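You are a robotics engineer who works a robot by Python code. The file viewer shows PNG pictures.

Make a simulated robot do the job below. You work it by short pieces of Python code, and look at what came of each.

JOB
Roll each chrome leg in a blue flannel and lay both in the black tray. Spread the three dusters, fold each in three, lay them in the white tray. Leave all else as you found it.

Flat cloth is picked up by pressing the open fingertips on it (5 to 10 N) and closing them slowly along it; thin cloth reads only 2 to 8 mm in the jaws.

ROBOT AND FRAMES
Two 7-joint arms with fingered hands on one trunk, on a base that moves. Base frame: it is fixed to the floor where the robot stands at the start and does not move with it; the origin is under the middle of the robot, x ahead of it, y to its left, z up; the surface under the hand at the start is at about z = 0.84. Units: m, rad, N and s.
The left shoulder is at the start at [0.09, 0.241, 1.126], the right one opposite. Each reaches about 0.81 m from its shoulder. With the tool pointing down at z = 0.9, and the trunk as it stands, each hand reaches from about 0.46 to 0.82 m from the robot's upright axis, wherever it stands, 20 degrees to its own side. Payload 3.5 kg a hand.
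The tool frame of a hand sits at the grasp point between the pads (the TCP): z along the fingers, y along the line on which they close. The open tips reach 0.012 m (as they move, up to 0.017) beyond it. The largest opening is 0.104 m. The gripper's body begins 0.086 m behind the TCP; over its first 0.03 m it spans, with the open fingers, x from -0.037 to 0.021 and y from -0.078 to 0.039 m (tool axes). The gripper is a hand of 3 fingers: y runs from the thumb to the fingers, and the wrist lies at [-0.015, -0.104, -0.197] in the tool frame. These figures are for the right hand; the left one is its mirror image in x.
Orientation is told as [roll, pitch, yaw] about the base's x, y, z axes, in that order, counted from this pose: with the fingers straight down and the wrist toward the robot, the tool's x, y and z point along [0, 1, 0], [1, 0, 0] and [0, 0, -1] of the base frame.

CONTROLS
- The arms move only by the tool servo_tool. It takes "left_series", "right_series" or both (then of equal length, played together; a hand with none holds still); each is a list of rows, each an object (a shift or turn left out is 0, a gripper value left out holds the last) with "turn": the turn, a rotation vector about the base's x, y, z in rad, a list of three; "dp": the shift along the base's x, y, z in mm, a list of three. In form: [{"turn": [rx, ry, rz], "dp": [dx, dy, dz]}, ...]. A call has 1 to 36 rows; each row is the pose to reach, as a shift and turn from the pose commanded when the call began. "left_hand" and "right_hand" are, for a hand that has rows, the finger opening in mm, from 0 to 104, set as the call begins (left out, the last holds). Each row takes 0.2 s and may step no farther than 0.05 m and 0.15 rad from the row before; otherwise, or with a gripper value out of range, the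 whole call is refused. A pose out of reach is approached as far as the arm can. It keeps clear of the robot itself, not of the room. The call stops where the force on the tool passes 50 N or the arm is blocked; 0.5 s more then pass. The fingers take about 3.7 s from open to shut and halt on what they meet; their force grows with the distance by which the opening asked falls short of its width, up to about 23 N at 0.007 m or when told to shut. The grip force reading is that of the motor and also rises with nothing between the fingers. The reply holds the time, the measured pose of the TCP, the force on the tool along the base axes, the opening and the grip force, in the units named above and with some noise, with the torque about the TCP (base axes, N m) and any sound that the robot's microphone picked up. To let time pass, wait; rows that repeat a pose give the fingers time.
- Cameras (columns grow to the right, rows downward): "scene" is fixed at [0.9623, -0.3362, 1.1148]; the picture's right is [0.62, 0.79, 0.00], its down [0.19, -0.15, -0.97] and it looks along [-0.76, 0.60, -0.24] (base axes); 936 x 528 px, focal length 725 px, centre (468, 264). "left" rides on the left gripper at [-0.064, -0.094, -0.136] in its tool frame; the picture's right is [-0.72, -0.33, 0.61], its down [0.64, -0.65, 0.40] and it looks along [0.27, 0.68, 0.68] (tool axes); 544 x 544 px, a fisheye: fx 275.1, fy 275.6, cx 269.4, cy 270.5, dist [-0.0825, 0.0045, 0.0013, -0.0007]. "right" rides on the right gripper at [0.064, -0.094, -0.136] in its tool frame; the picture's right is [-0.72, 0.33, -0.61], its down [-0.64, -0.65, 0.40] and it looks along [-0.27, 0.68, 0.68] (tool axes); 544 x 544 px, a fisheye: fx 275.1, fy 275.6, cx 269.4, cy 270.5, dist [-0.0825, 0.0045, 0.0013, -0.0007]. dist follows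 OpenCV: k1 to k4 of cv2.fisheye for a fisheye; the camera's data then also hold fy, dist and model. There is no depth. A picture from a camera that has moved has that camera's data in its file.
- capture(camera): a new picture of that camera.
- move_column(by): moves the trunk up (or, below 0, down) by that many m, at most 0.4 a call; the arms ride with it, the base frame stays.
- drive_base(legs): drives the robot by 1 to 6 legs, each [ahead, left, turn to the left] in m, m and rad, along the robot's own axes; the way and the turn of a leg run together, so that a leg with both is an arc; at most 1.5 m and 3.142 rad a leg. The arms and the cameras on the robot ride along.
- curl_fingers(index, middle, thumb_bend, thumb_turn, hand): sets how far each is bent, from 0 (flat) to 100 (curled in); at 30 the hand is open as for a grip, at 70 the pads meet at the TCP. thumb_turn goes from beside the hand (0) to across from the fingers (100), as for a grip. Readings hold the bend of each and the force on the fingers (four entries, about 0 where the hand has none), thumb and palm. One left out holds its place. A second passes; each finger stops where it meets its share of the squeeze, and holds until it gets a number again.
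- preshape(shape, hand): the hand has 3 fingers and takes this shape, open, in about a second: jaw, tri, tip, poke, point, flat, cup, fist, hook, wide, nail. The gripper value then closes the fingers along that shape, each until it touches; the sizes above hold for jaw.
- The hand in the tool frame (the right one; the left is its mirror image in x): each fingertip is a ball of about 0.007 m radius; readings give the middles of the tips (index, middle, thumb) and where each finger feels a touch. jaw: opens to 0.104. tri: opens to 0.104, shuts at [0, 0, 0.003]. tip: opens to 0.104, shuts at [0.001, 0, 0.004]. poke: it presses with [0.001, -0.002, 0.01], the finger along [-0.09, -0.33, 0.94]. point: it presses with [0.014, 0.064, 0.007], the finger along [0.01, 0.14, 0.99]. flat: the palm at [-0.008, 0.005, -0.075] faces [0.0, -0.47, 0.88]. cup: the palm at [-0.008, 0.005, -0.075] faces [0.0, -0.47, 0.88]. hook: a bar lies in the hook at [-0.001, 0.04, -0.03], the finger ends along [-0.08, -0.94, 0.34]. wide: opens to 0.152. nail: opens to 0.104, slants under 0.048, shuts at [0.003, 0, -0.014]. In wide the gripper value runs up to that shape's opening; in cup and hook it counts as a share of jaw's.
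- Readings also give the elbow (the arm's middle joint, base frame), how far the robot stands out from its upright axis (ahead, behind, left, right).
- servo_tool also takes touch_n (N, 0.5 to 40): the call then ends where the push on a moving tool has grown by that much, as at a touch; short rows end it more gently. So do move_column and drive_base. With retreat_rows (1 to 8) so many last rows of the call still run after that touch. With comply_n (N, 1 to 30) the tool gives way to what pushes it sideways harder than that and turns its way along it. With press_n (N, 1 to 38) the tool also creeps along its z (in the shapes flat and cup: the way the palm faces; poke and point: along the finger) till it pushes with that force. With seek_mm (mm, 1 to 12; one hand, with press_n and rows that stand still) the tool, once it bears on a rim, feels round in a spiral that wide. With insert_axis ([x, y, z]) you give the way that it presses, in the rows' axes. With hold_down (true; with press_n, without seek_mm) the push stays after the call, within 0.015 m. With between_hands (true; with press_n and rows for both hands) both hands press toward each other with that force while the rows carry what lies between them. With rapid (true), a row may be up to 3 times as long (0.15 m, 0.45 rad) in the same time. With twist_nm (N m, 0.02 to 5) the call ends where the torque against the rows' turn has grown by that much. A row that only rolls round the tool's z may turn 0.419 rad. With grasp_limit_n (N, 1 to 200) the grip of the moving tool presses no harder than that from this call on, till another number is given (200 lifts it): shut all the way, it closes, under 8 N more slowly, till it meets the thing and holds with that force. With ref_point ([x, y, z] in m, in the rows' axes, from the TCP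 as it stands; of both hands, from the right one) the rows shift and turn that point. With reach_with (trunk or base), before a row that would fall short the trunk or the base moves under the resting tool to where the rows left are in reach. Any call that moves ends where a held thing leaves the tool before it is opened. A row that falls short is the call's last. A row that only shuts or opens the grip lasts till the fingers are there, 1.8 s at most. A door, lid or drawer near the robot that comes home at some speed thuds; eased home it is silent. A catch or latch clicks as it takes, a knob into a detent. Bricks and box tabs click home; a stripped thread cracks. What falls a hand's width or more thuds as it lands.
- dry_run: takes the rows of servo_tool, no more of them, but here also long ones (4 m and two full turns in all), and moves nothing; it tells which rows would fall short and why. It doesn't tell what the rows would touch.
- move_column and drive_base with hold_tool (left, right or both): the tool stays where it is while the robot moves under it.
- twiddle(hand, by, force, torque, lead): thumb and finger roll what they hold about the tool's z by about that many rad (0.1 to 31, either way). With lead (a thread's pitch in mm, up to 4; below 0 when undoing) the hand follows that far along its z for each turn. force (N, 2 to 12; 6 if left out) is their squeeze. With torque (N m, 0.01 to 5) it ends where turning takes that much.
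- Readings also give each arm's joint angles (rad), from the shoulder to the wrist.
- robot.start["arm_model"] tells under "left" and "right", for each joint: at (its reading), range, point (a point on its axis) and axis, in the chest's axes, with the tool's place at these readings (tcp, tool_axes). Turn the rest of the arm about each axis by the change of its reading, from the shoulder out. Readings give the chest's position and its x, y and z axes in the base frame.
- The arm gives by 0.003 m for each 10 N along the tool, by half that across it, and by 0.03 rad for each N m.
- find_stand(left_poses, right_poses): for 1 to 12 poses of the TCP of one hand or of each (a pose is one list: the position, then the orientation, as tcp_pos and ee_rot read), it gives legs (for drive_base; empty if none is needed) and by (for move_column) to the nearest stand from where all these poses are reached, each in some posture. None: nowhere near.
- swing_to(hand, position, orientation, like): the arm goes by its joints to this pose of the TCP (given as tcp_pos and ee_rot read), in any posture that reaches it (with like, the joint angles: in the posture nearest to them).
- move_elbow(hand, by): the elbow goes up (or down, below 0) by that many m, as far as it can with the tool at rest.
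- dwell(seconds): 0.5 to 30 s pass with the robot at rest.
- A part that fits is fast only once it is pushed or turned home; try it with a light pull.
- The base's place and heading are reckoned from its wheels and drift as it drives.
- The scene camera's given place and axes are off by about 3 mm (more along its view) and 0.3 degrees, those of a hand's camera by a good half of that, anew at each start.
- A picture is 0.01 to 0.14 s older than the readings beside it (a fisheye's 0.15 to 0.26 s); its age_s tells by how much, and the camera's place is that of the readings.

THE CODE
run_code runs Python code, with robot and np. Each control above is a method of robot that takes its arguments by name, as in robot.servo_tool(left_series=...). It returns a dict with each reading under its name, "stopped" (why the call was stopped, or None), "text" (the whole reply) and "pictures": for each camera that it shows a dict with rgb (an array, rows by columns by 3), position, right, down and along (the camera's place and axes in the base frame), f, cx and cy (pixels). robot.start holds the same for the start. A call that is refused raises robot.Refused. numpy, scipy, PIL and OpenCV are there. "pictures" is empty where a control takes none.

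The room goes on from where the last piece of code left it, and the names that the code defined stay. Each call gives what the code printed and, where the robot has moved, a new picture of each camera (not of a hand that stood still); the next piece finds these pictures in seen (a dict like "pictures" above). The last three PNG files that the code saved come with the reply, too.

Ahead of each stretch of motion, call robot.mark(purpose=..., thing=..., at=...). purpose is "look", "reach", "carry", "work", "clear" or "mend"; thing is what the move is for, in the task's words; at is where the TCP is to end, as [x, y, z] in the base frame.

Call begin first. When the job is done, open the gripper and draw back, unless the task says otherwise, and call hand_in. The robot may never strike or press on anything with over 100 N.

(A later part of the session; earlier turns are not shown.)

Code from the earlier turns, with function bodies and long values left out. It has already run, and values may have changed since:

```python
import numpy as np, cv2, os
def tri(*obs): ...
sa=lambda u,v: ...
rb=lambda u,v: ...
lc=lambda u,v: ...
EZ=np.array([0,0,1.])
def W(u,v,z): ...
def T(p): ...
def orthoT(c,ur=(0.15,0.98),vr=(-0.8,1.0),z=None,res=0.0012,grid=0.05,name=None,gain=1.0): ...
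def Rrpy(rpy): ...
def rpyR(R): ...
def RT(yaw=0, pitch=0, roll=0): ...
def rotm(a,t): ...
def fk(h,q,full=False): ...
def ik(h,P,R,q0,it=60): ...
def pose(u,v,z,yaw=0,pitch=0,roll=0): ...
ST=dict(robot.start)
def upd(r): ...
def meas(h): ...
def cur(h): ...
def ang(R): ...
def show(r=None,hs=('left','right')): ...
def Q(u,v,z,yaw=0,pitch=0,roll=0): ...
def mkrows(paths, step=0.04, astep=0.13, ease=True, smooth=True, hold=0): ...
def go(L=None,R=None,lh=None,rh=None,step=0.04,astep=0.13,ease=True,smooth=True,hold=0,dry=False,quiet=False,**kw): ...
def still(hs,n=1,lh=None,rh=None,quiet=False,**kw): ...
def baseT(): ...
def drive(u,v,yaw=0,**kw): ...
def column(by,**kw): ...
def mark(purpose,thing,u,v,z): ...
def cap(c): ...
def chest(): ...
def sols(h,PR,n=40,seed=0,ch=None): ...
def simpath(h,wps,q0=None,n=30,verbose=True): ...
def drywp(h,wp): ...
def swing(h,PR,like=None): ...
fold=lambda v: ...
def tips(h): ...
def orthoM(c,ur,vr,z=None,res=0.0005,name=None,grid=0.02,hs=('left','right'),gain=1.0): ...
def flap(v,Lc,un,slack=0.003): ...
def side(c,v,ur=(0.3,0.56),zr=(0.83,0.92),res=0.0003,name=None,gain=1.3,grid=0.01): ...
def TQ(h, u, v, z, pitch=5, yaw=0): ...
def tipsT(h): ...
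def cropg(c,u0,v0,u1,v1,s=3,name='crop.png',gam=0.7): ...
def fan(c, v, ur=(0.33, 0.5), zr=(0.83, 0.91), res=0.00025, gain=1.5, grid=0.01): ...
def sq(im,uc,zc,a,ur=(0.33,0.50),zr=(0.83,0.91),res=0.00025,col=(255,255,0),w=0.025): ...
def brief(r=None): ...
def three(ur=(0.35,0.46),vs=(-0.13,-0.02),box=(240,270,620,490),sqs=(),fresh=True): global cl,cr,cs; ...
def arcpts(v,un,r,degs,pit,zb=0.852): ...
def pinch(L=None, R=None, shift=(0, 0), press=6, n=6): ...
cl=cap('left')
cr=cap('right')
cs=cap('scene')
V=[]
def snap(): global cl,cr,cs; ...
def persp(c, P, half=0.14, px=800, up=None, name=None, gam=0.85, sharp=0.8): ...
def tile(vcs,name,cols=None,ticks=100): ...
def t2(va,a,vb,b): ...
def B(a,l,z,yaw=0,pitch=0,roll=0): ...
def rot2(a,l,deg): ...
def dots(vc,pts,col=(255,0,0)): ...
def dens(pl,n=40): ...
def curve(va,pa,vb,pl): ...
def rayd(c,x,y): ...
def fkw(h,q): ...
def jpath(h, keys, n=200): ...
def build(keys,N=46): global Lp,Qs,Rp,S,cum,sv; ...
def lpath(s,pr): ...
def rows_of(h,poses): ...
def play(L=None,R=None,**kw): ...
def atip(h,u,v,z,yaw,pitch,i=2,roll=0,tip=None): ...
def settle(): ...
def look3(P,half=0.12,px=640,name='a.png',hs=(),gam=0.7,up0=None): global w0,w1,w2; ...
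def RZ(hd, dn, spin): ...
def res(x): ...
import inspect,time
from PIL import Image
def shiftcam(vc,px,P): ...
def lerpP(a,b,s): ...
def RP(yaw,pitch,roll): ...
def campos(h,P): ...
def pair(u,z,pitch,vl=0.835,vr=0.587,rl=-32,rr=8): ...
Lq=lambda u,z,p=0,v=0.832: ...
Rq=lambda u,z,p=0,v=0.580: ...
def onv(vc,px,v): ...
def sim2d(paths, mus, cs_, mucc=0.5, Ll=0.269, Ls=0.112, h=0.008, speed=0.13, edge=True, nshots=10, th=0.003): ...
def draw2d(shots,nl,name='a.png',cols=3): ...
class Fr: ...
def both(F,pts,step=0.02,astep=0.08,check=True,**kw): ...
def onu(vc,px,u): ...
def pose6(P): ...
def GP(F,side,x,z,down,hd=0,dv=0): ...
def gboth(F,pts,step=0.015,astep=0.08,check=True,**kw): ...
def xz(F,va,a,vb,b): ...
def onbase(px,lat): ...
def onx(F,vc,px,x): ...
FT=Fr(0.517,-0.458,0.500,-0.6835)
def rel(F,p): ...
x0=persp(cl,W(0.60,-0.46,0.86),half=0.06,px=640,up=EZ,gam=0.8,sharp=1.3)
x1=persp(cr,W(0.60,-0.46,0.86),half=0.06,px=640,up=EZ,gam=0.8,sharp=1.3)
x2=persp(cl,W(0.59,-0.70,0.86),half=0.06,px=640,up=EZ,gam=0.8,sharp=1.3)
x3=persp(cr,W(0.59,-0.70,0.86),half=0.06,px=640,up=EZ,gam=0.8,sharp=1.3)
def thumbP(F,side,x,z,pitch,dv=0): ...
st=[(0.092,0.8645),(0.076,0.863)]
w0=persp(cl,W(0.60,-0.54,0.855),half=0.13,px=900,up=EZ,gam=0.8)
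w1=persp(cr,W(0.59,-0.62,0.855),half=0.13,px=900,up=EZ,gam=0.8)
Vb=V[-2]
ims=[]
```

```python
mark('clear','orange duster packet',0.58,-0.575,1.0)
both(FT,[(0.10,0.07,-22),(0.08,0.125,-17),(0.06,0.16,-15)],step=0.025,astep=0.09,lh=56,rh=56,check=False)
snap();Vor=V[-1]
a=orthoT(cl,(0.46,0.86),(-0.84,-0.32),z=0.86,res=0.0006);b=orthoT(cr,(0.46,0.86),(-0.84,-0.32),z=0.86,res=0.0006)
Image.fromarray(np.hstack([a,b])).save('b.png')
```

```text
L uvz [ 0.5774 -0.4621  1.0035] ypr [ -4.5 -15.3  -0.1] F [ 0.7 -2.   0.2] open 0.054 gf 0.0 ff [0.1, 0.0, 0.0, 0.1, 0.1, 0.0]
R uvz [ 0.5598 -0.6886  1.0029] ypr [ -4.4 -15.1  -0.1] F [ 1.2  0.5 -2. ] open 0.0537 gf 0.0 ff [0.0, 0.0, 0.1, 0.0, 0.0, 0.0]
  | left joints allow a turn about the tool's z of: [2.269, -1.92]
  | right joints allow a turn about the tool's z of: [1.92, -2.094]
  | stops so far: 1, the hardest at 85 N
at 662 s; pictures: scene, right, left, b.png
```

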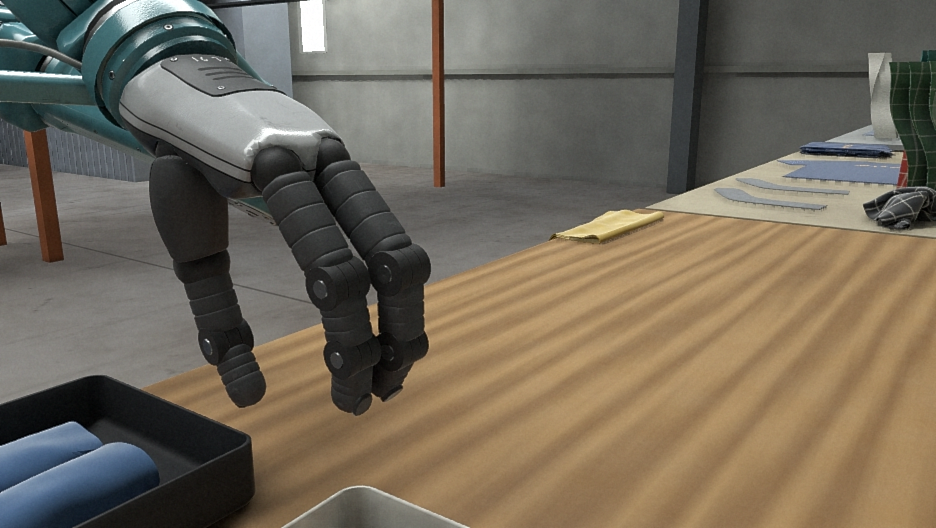

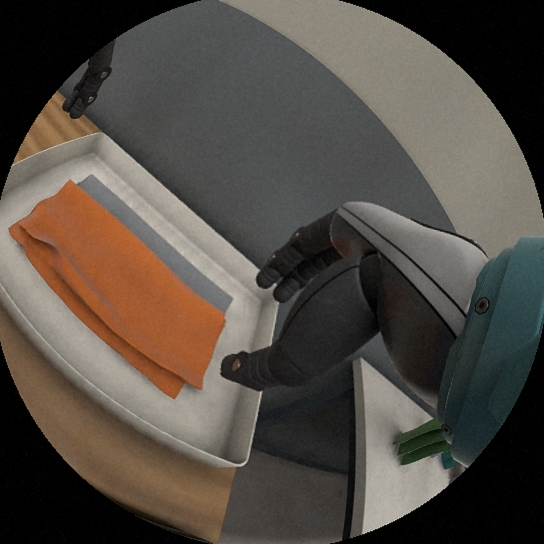

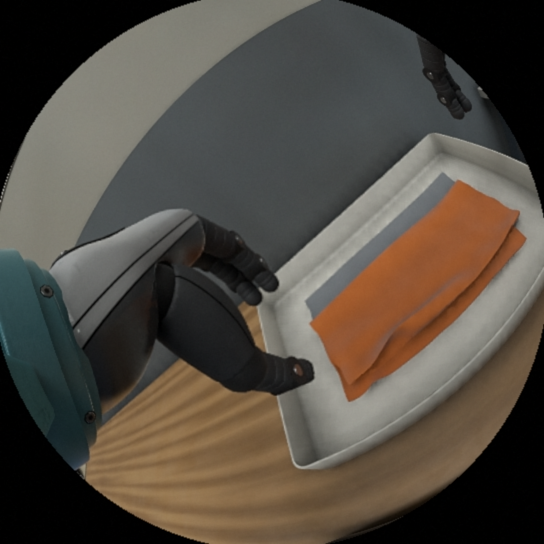

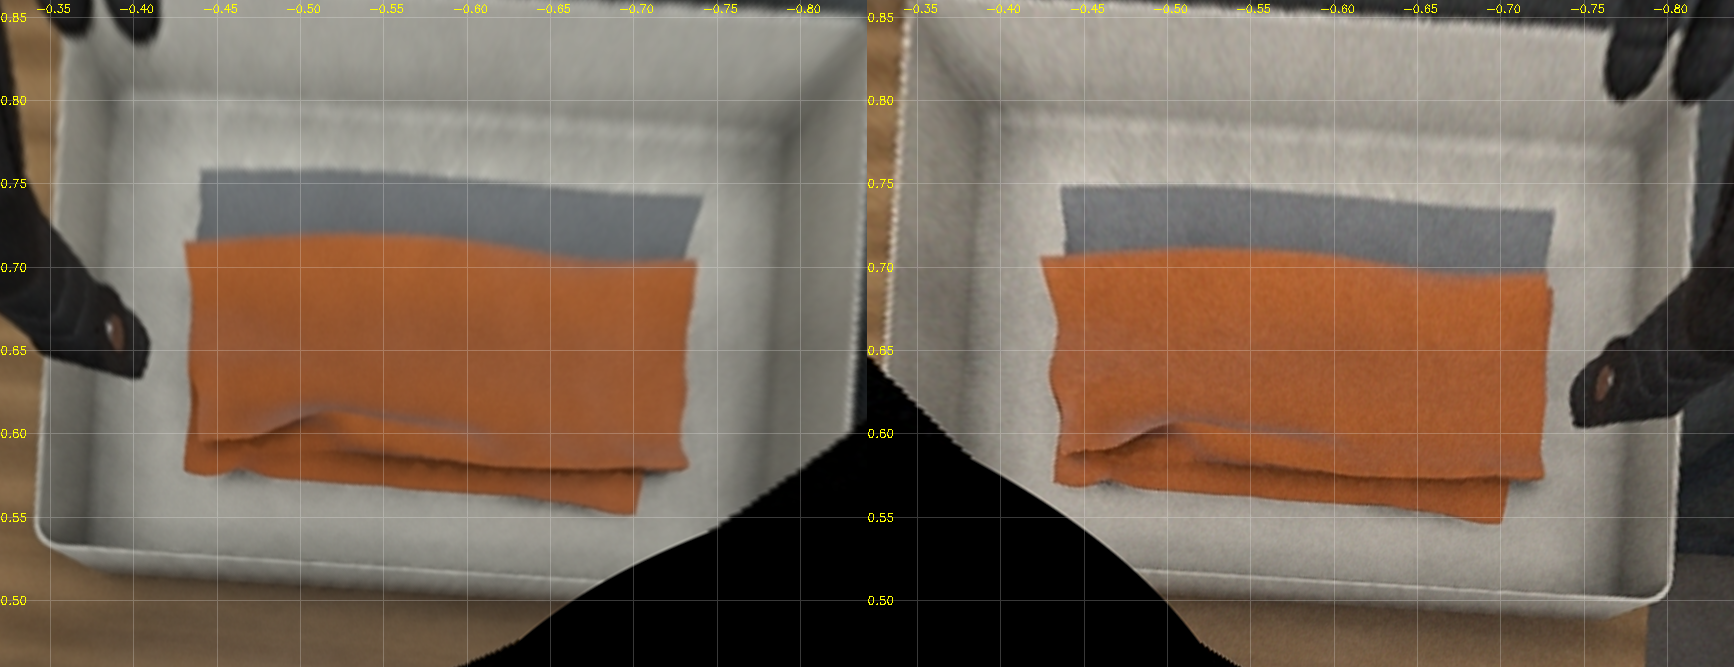

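```python
mark('reach','yellow packet, all three layers',0.31,0.70,1.0)
drive(-0.295,0.705,-3.5)
snap()
a=orthoT(cl,(0.15,0.43),(0.47,0.95),z=0.843,res=0.0005,grid=0.02);b=orthoT(cr,(0.15,0.43),(0.47,0.95),z=0.843,res=0.0005,grid=0.02)
Image.fromarray(np.hstack([a,b])).save('a.png');Vy=V[-1];print(T(cl['position']),T(cr['position']))
```

```text
base [-0.2937  0.739  -3.8793]
L uvz [0.3517 0.8132 1.0032] ypr [ -3.1 -15.2  -0.1] F [-0.1 -1.1  0.6] open 0.054 gf 0.1 ff [0.0, 0.0, 0.0, 0.0, 0.1, 0.0]
R uvz [0.3398 0.5868 1.003 ] ypr [ -3.1 -15.1  -0.1] F [ 0.9  1.2 -1.3] open 0.0537 gf 0.1 ff [0.0, 0.1, 0.1, 0.1, 0.0, 0.0]
  | stops so far: 1, the hardest at 85 N
[0.2224 0.7574 1.1098] [0.2158 0.6581 1.1085]
at 668 s; pictures: scene, right, left, a.png
```

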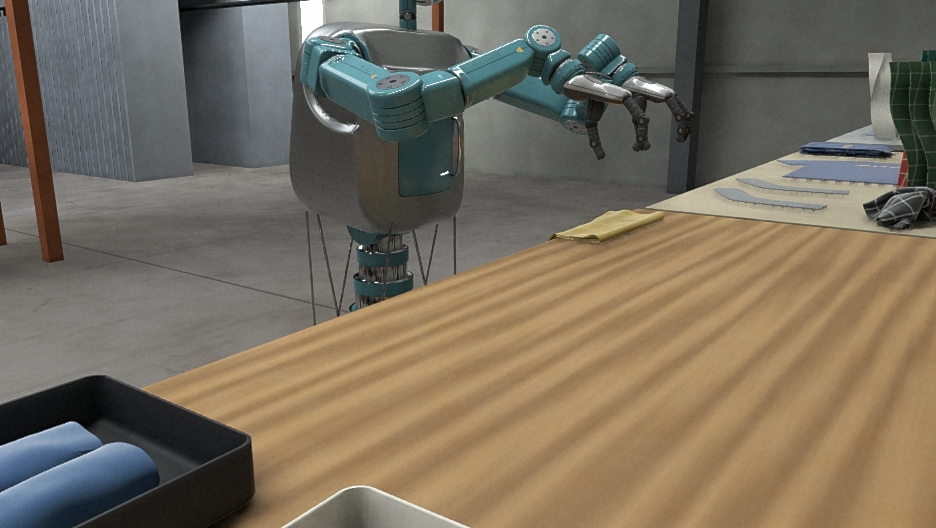

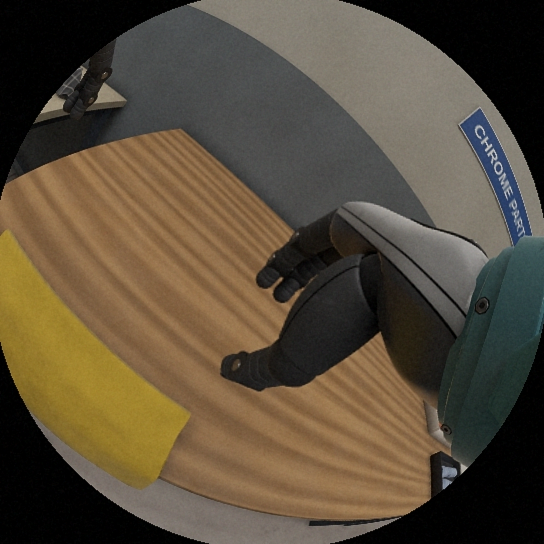

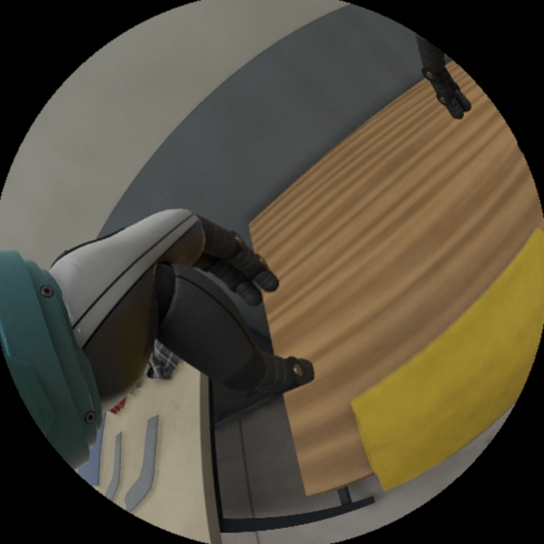

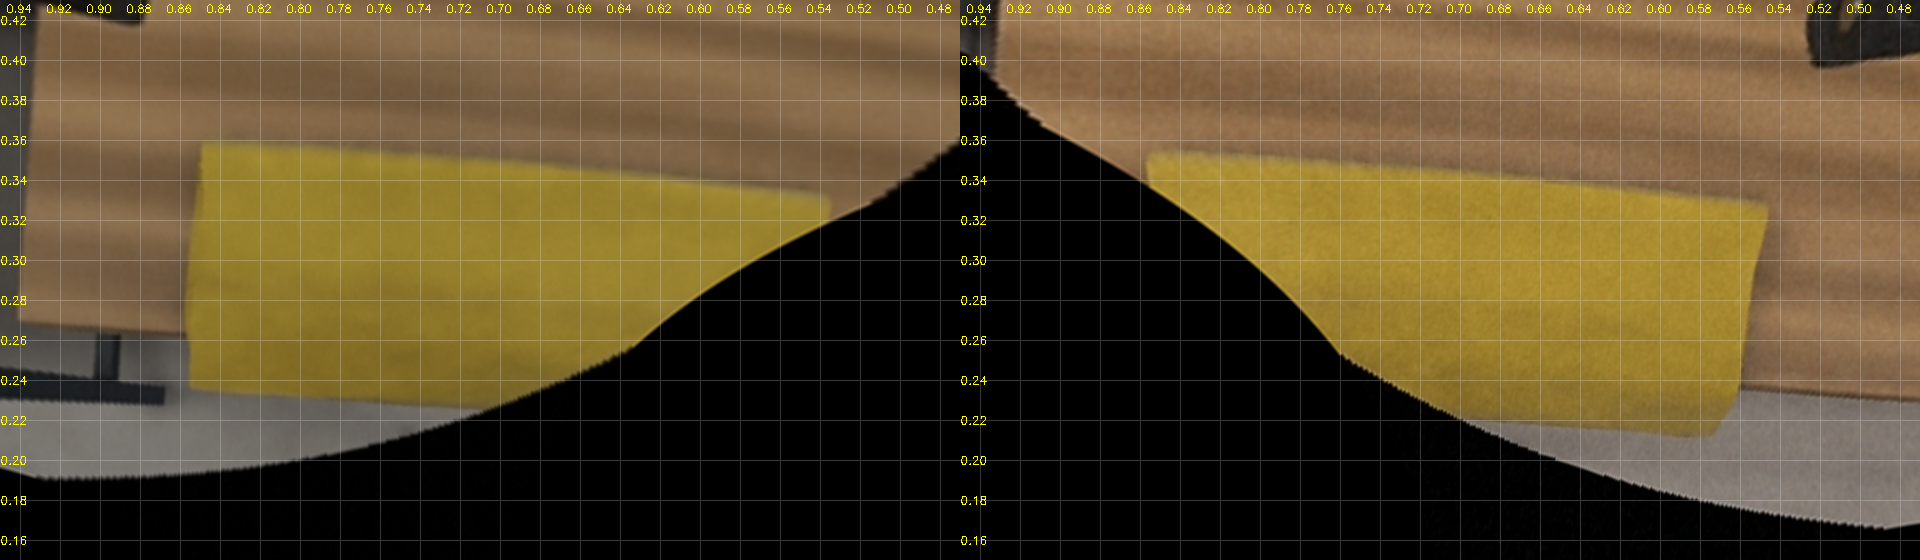

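```python
FY=Fr(0.259,0.817,0.238,0.592)
mark('reach','yellow packet, all three layers',0.245,0.705,0.825)
r=gboth(FY,[(0.01,0.128,55),(-0.055,0.05,28),(-0.064,-0.002,3),(-0.048,-0.019,-8)],step=0.028,astep=0.11,lh=68,rh=68)
snap();print(ST['left_joint angles'],ST['right_joint angles']);print(tipsT('left'),tipsT('right'))
x0=persp(cl,W(0.25,0.805,0.82),half=0.07,px=640,up=EZ,gam=0.5);x1=persp(cr,W(0.23,0.605,0.82),half=0.07,px=640,up=EZ,gam=0.5);x2=persp(cs,W(0.24,0.65,0.84),half=0.14,px=640,gam=0.7)
tile([x0,x1,x2],'a.png')
```

```text
L uvz [0.2114 0.8208 0.8243] ypr [ 174.4  -81.8 -179.9] F [-2.  -5.2  0.4] open 0.0655 gf 0.1 ff [0.0, 0.1, 0.0, 0.0, 0.0, 0.0]
R uvz [0.1899 0.5969 0.8243] ypr [175.5 -81.8 179.4] F [-0.2 -0.6 -3.2] open 0.067 gf 0.2 ff [0.0, 0.1, 0.0, 0.1, 0.0, 0.0]
  | left joints allow a turn about the tool's z of: [4.887, -0.873]
  | right joints allow a turn about the tool's z of: [0.873, -4.887]
  | stops so far: 1, the hardest at 85 N
[0.637, 0.349, -1.536, 1.145, -1.838, -1.756, 2.344] [0.644, 0.304, -1.573, 1.131, -1.803, -1.801, 2.278]
[[0.208  0.8144 0.8654]
 [0.2106 0.8323 0.8656]
 [0.2203 0.8193 0.7837]] [[0.1889 0.6034 0.8663]
 [0.1871 0.5855 0.8651]
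 [0.1988 0.5972 0.7831]]
at 672 s; pictures: scene, right, left, a.png
```

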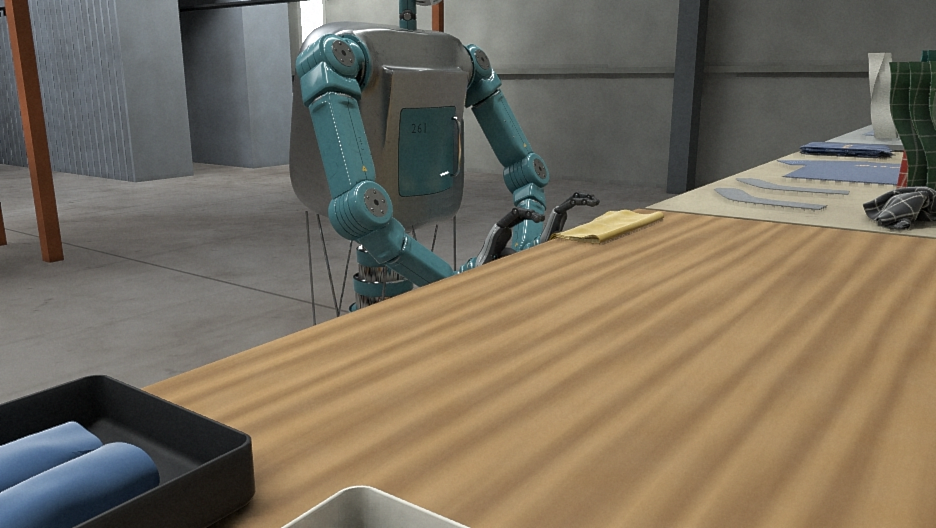

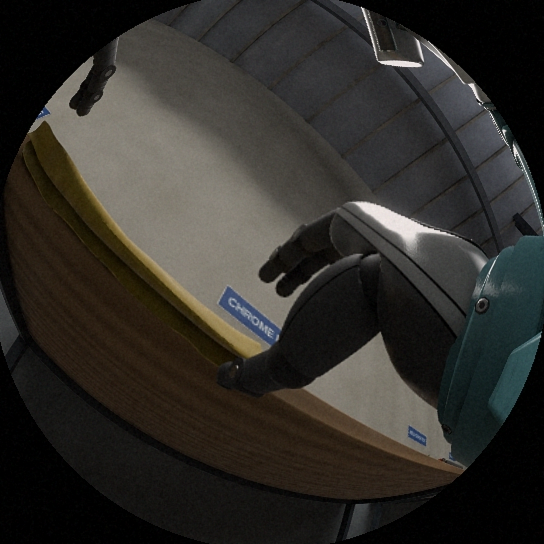

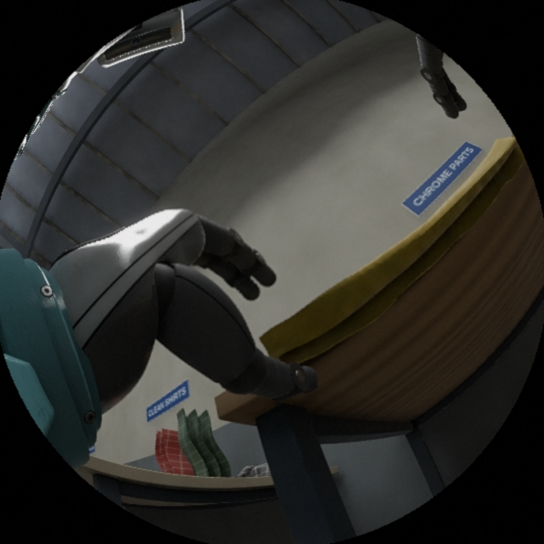

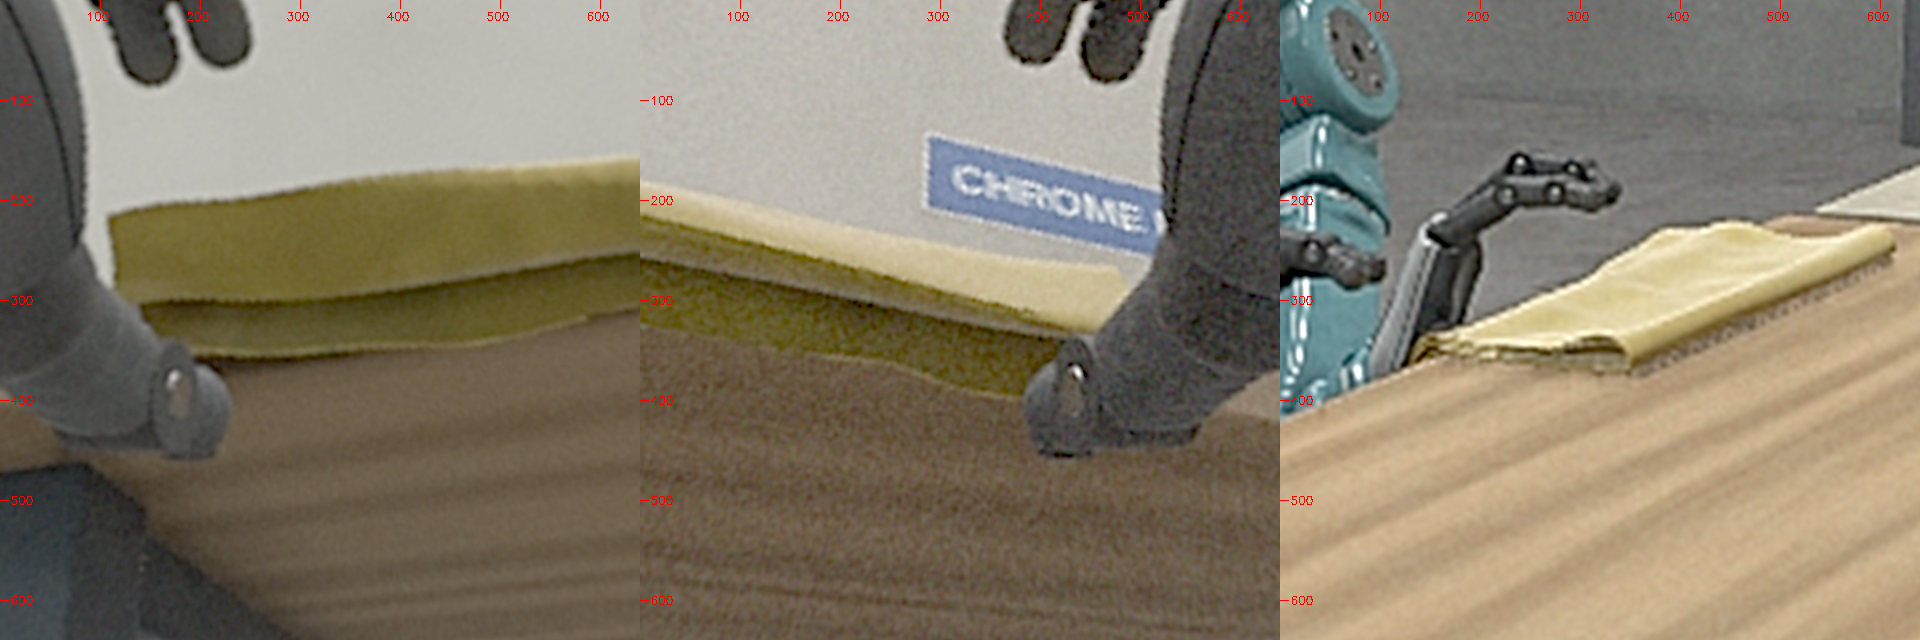

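```python
for x in (-0.018,-0.012,-0.006):
    print('L',onx(FY,x0,(265,358),x),'R',onx(FY,x1,(375,399),x))
print('crease',onx(FY,x0,(230,197),-0.026),onx(FY,x1,(400,320),-0.026))
def onzz(F,vc,px,z):
    o=np.array(vc['position']);d=rayd(vc,*px);p=T(o+(z-o[2])/d[2]*d);return rel(F,p)
print('leg',onzz(FY,x0,(88,464),0.815),onzz(FY,x0,(145,512),0.815),'slab',onzz(FY,x0,(5,408),0.815),onzz(FY,x1,(630,422),0.815))
```

```text
L (-0.018, 0.814, -0.0368) R (-0.018, 0.597, -0.0455)
L (-0.012, 0.816, -0.033) R (-0.012, 0.594, -0.0421)
L (-0.006, 0.818, -0.0293) R (-0.006, 0.591, -0.0387)
crease (-0.026, 0.822, 0.0011) (-0.026, 0.595, -0.031)
leg [0.036  0.8815 0.815 ] [0.0738 0.8795 0.815 ] slab [-0.0002  0.8873  0.815 ] [0.0046 0.5176 0.815 ]
at 672 s; pictures: none, as the robot has not moved
```

```python
FY=Fr(0.259,0.817,0.240,0.592)
r=gboth(FY,[(-0.022,-0.017,-8),(-0.003,-0.016,-8)],step=0.012,lh=72,rh=72,touch_n=8,quiet=True)
print(tipsT('left'),tipsT('right'),T(ST['left_force']),T(ST['right_force']))
if r is not None and not r['stopped']:
    seq=[(-0.003,-0.016),(-0.004,-0.015),(-0.007,-0.013),(-0.011,-0.011),(-0.015,-0.008),(-0.018,-0.006),(-0.019,-0.004),(-0.019,-0.003),(-0.019,-0.003)]
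    play([GP(FY,'l',x,z+0.002*min(i,3)/3,-8) for i,(x,z) in enumerate(seq)],[GP(FY,'r',x*1.1,z-0.001,-8) for x,z in seq],left_hand=30,right_hand=30)
snap();print(tipsT('left'),tipsT('right'))
x0=persp(cl,W(0.245,0.817,0.835),half=0.06,px=640,up=EZ,gam=0.5);x1=persp(cr,W(0.225,0.594,0.835),half=0.06,px=640,up=EZ,gam=0.5);x2=persp(cs,W(0.24,0.65,0.85),half=0.12,px=640,gam=0.7)
tile([x0,x1,x2],'a.png')
```

```text
[[0.2529 0.8103 0.8688]
 [0.2551 0.8278 0.8701]
 [0.2653 0.8173 0.7838]] [[0.2348 0.5976 0.87  ]
 [0.2336 0.5812 0.869 ]
 [0.2455 0.5913 0.7851]] [-2.049 -5.334  0.9  ] [-1.0653 -0.4063 -3.5   ]
L uvz [0.2398 0.8183 0.842 ] ypr [175.3 -82.  179.7] F [-0.7 -5.1  0.4] open 0.0298 gf 0.1 ff [0.0, 0.0, 0.0, 0.0, 0.0, 0.0]
R uvz [0.2192 0.5934 0.8384] ypr [175.6 -82.  179.7] F [ 0.  -0.2 -3.9] open 0.029 gf 0.0 ff [0.0, 0.0, 0.1, 0.1, 0.0, 0.1]
  | left joints allow a turn about the tool's z of: [4.887, -0.873]
  | right joints allow a turn about the tool's z of: [0.873, -3.84]
  | stops so far: 1, the hardest at 85 N
[[0.24   0.8125 0.8638]
 [0.2419 0.8299 0.8649]
 [0.2462 0.8182 0.8196]] [[0.2209 0.5989 0.8616]
 [0.2193 0.5829 0.8604]
 [0.2245 0.5921 0.8155]]
at 676 s; pictures: scene, right, left, a.png
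```

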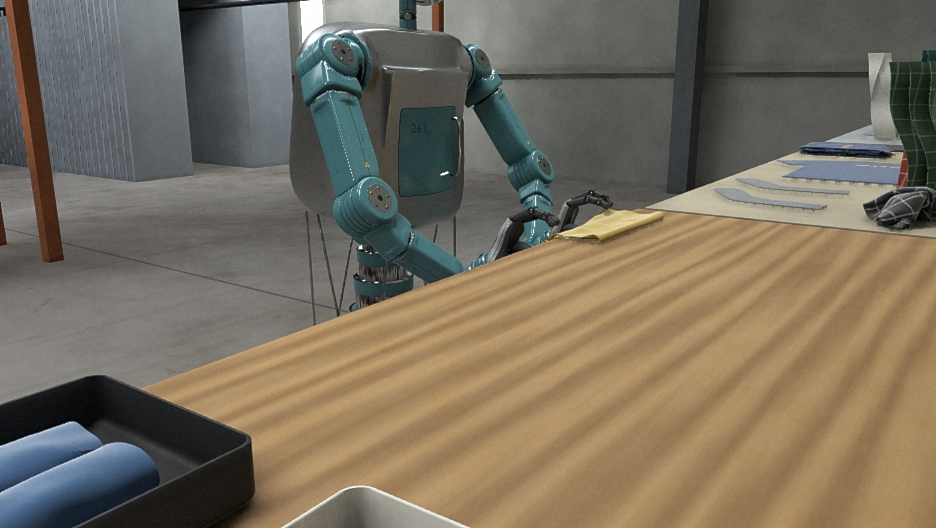

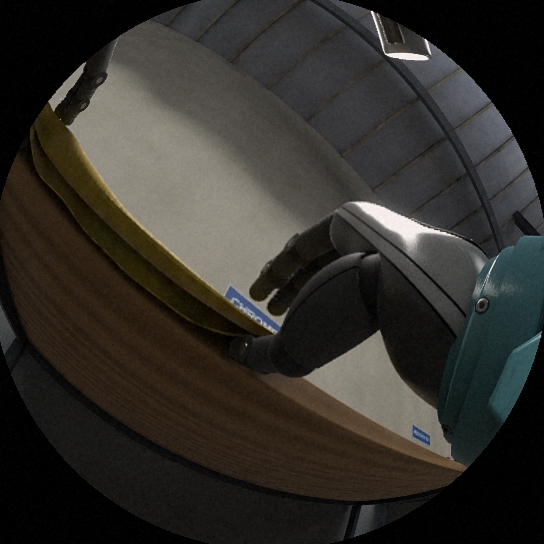

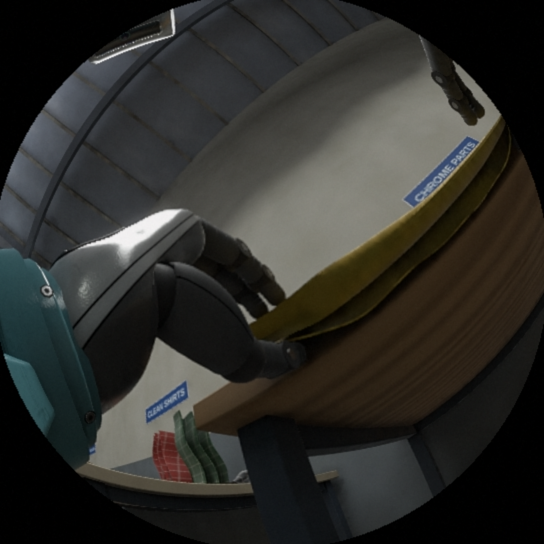

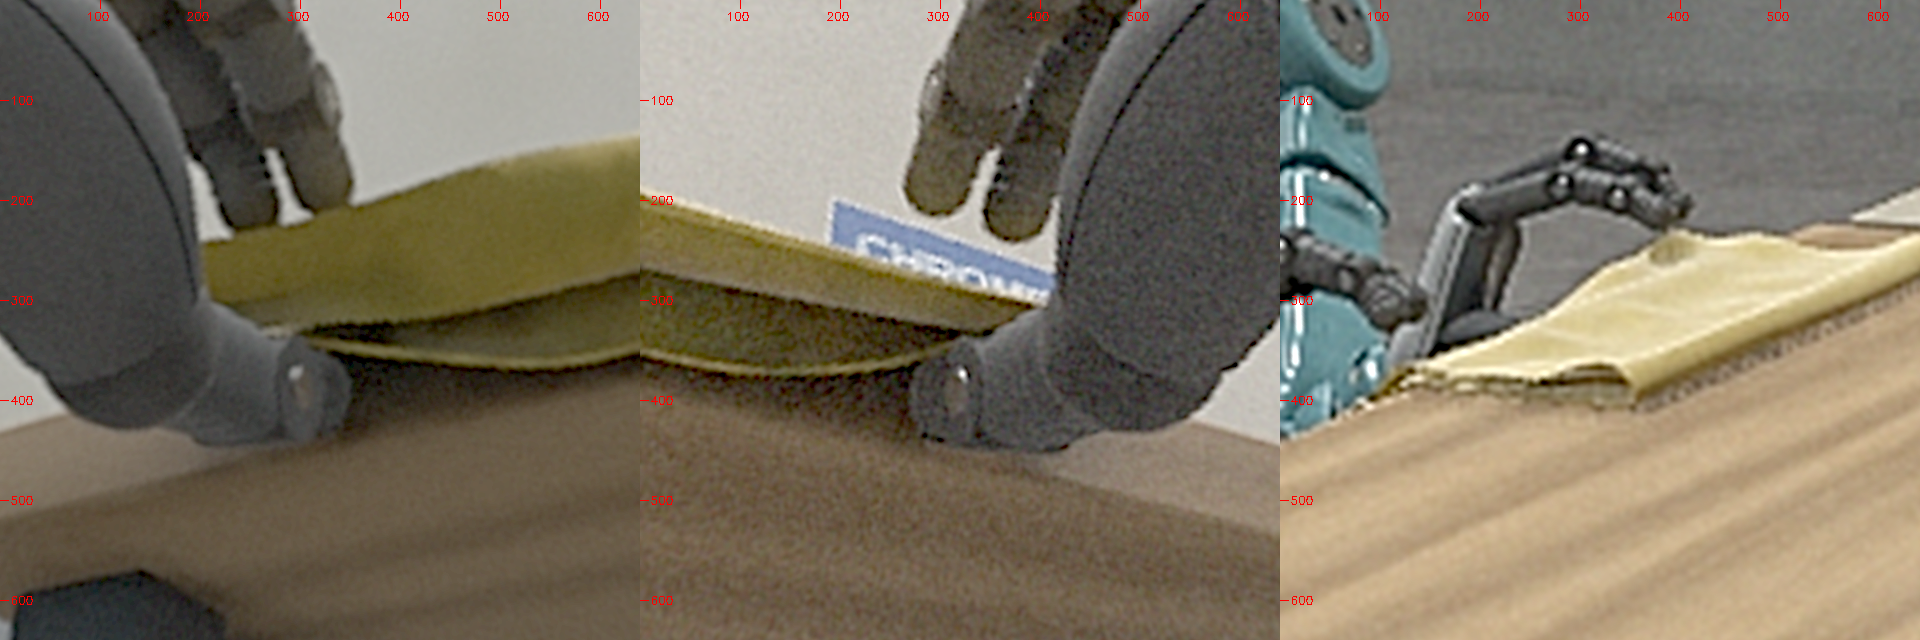

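```python
zs=[0.002,0.005,0.006,0.006,0.005,0.005,0.005,0.005,0.005]
play([GP(FY,'l',-0.0185,z+0.001,-8) for z in zs],[GP(FY,'r',-0.023,z-0.001,-8) for z in zs],left_hand=0,right_hand=0,grasp_limit_n=7)
snap();print(tipsT('left'),tipsT('right'))
x0=persp(cl,W(0.24,0.817,0.845),half=0.05,px=640,up=EZ,gam=0.45);x1=persp(cr,W(0.218,0.594,0.845),half=0.05,px=640,up=EZ,gam=0.45);x2=persp(cs,W(0.24,0.65,0.85),half=0.12,px=640,gam=0.7)
tile([x0,x1,x2],'a.png')
```

```text
L uvz [0.2407 0.8186 0.8489] ypr [175.3 -82.  179.7] F [-1.5 -5.5  0.6] open 0.0 gf 6.4 ff [0.0, 0.0, 0.1, 0.0, 0.1, 0.0]
R uvz [0.2176 0.5941 0.8471] ypr [175.8 -81.9 179.5] F [-0.5  0.4 -2.6] open 0.0 gf 7.0 ff [0.1, 0.0, 0.0, 0.1, 0.1, 0.0]
  | left joints allow a turn about the tool's z of: [4.189, -0.873]
  | right joints allow a turn about the tool's z of: [0.873, -3.84]
  | stops so far: 1, the hardest at 85 N
[[0.2433 0.8113 0.8541]
 [0.246  0.8301 0.8546]
 [0.2464 0.8178 0.8391]] [[0.2214 0.6006 0.8501]
 [0.2197 0.5831 0.8497]
 [0.2236 0.5941 0.8373]]
at 679 s; pictures: scene, right, left, a.png
```

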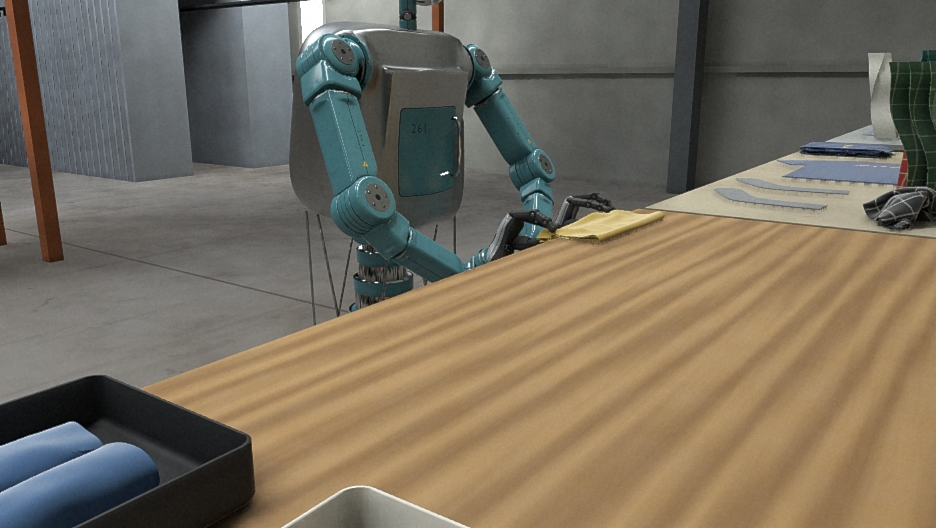

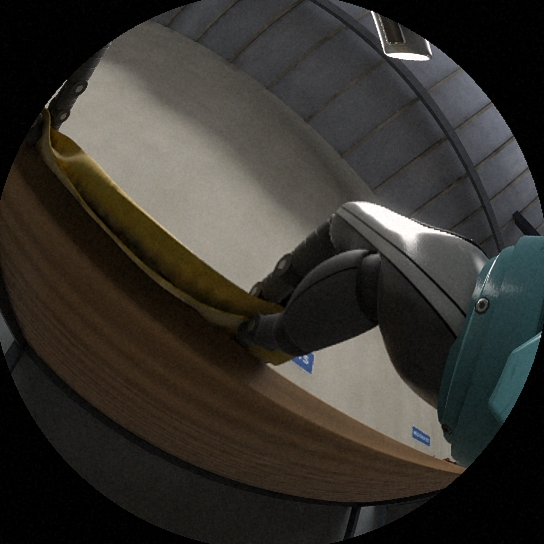

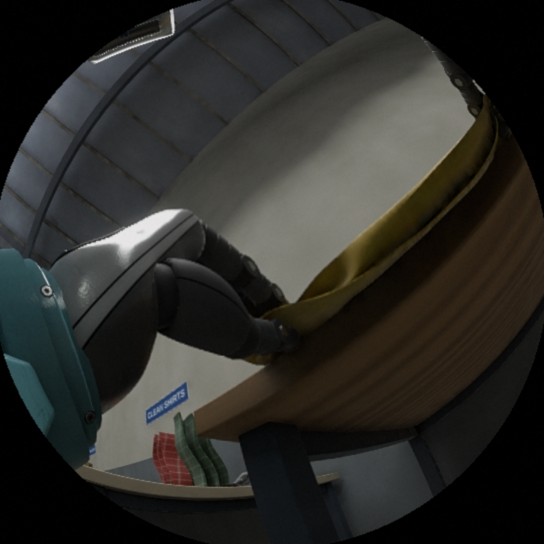

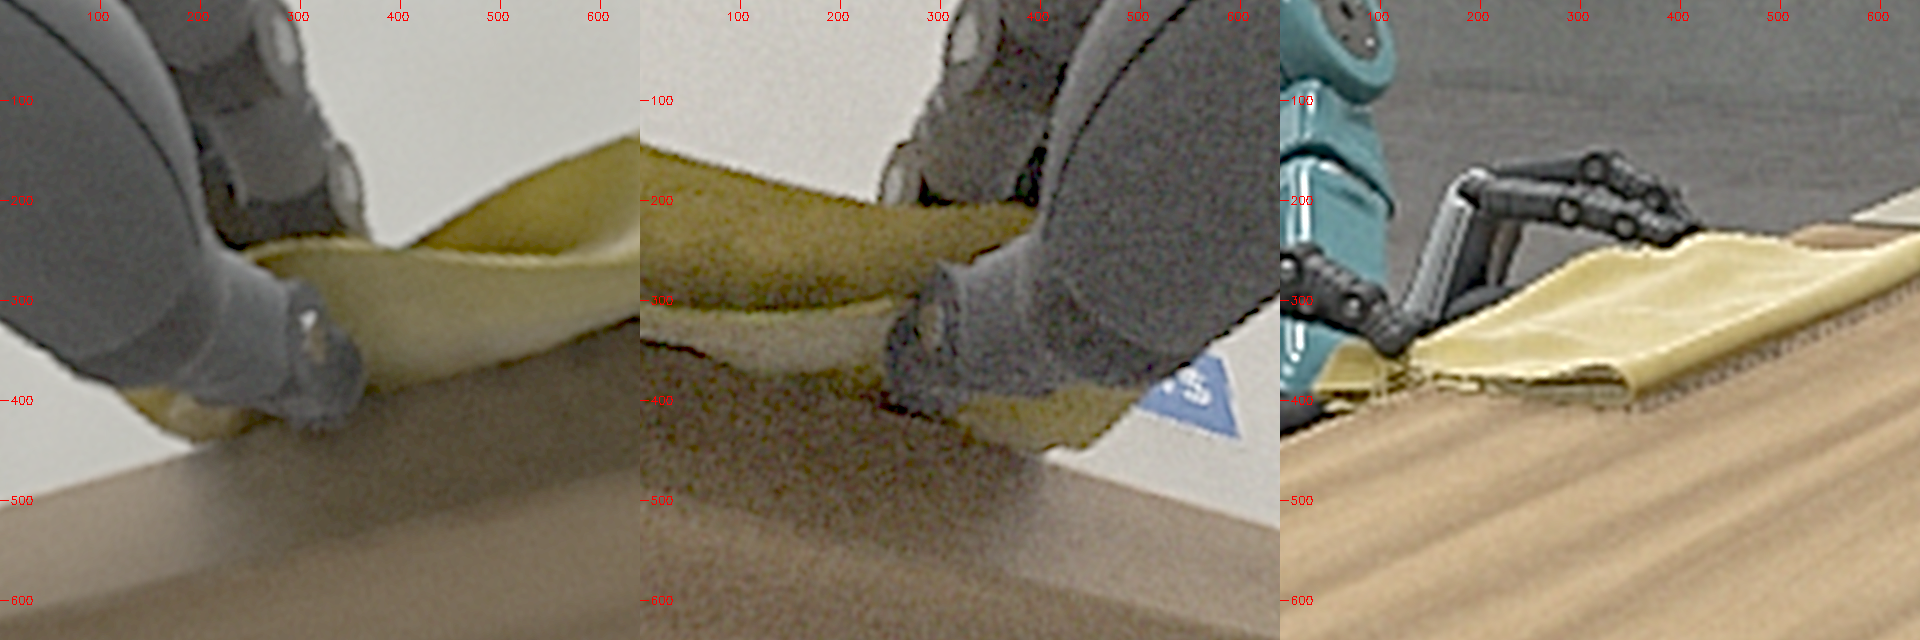

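```python
mark('carry','yellow duster packet to the white tray',0.32,0.70,1.05)
FY=Fr(0.259,0.8185,0.238,0.5915)
r=gboth(FY,[(-0.018,0.03,0),(0.002,0.09,20),(0.04,0.16,38),(0.07,0.205,45)],step=0.022,astep=0.09,grasp_limit_n=20)
time.sleep(2);snap()
look3(W(0.32,0.70,0.99),half=0.17,up0=EZ)
```

```text
L uvz [0.3288 0.8109 1.0484] ypr [ -5.5 -45.1  -0. ] F [-0.4 -3.6  0.6] open 0.0 gf 19.8 ff [0.0, 0.1, 0.0, 0.0, 0.1, 0.0]
R uvz [0.3085 0.5849 1.0482] ypr [ -5.3 -44.9   0.2] F [ 0.1  0.1 -3.6] open 0.0 gf 20.3 ff [0.0, 0.0, 0.1, 0.0, 0.1, 0.1]
  | left joints allow a turn about the tool's z of: [4.538, -1.745]
  | right joints allow a turn about the tool's z of: [1.571, -4.712]
  | stops so far: 1, the hardest at 85 N
at 684 s; pictures: scene, right, left, a.png
```

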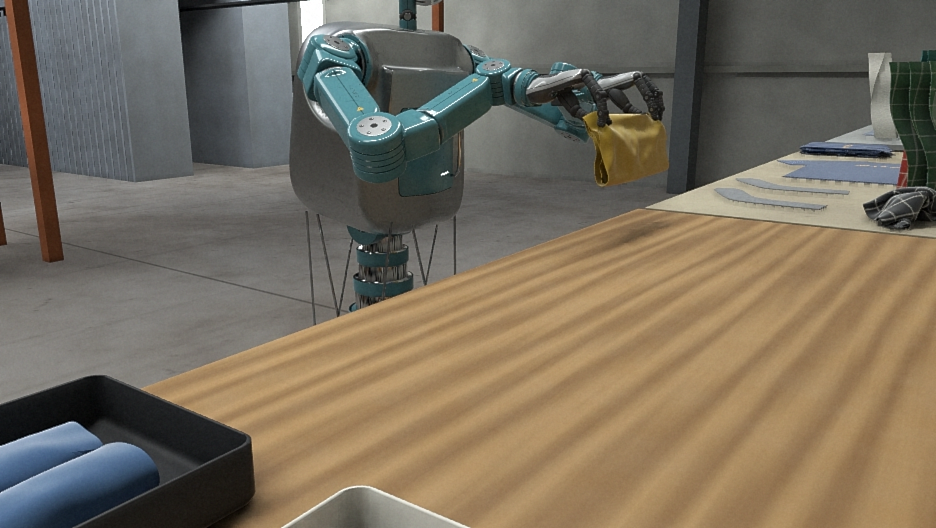

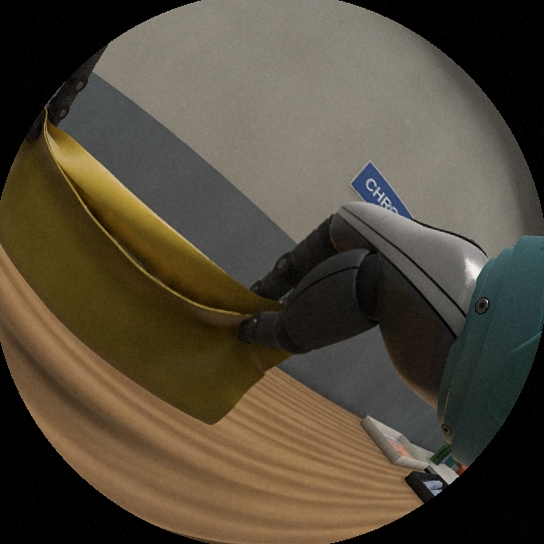

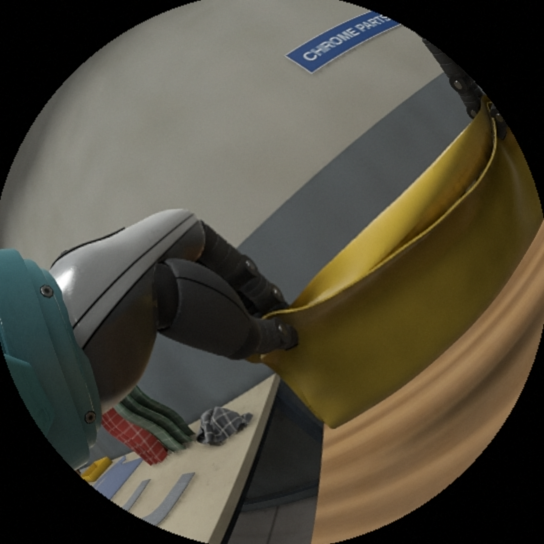

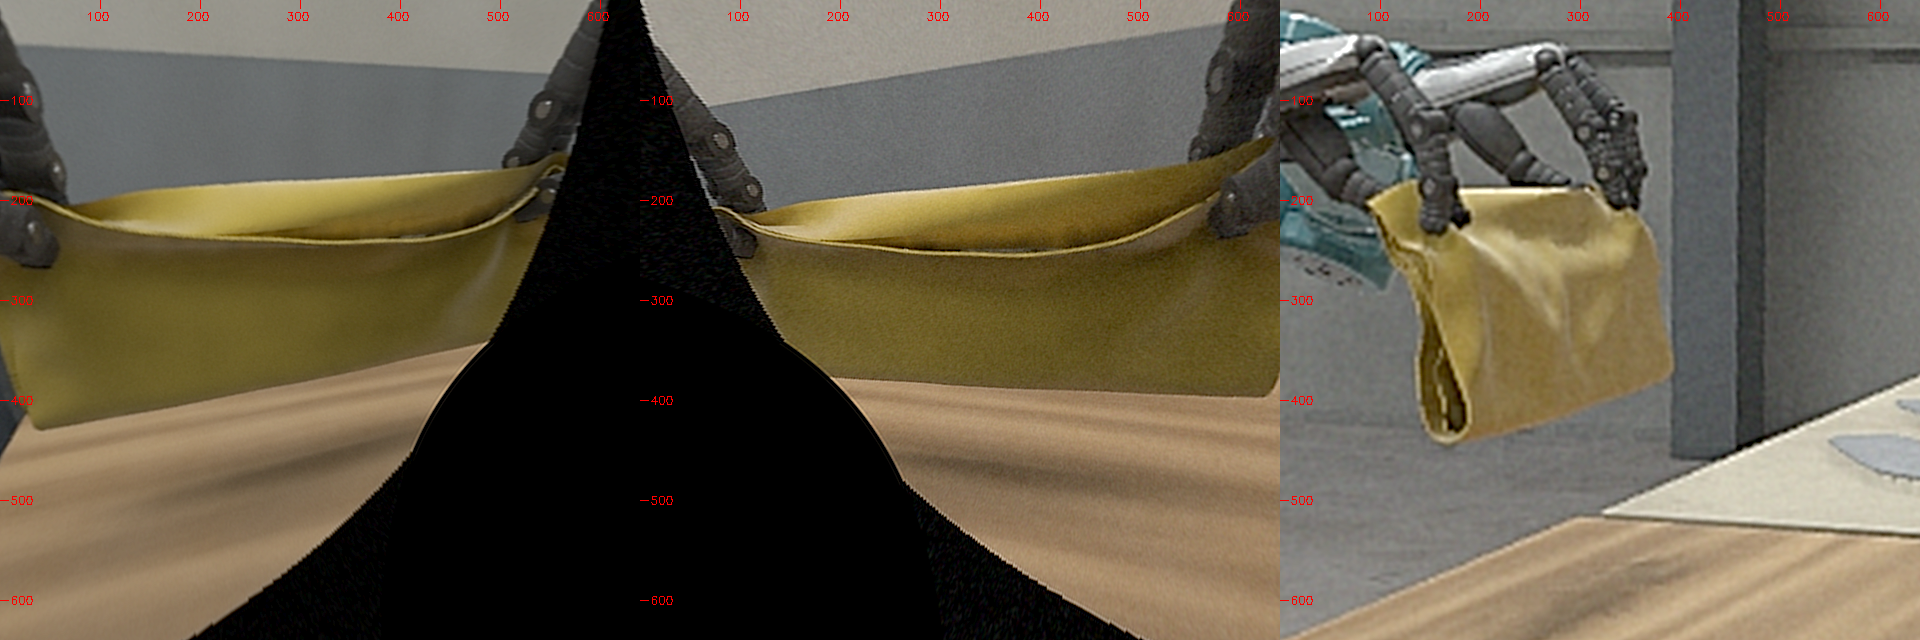

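```python
import inspect
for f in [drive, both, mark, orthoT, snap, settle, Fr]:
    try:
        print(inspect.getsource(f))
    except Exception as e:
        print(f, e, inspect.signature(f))
print(baseT())
print(cur)
```

```text
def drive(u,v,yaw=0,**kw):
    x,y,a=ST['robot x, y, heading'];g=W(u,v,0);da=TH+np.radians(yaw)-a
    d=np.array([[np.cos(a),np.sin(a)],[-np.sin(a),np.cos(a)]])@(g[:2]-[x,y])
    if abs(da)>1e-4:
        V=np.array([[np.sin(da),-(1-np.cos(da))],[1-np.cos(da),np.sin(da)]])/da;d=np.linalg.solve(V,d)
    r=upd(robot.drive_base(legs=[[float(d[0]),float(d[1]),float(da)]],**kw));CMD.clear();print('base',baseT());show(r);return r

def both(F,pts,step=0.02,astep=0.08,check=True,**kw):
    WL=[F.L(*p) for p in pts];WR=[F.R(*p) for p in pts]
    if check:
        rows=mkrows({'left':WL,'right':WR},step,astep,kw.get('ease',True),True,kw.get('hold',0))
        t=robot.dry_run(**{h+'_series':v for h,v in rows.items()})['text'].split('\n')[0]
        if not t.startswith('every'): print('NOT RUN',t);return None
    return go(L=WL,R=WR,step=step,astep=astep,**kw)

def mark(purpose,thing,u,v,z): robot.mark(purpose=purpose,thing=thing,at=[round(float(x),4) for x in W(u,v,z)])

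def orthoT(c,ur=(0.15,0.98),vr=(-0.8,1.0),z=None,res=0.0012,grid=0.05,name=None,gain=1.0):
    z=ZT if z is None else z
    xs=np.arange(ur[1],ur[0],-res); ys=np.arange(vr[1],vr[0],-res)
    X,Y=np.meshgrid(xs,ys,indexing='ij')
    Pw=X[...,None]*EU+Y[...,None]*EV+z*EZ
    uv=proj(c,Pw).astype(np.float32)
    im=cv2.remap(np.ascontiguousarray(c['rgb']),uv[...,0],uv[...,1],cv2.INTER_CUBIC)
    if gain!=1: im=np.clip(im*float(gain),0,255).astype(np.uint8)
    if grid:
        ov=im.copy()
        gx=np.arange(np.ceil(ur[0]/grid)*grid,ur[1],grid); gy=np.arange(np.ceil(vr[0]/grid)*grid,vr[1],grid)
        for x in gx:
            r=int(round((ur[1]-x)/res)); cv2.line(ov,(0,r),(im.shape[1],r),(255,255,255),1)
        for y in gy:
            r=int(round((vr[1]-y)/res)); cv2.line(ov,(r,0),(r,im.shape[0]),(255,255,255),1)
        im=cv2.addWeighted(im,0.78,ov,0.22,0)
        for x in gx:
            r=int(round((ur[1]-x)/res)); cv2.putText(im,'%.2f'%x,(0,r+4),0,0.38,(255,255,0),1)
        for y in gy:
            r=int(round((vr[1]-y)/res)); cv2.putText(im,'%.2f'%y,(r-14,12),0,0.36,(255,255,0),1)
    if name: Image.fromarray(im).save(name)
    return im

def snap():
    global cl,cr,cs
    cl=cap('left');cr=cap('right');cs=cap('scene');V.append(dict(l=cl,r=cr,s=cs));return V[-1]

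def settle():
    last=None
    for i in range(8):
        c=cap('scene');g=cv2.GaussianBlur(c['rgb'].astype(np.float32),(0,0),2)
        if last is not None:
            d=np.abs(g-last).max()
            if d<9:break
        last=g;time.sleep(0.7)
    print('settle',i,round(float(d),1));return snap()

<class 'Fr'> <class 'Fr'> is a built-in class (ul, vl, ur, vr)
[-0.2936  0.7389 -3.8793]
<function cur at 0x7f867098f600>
at 684 s; pictures: none, as the robot has not moved
```

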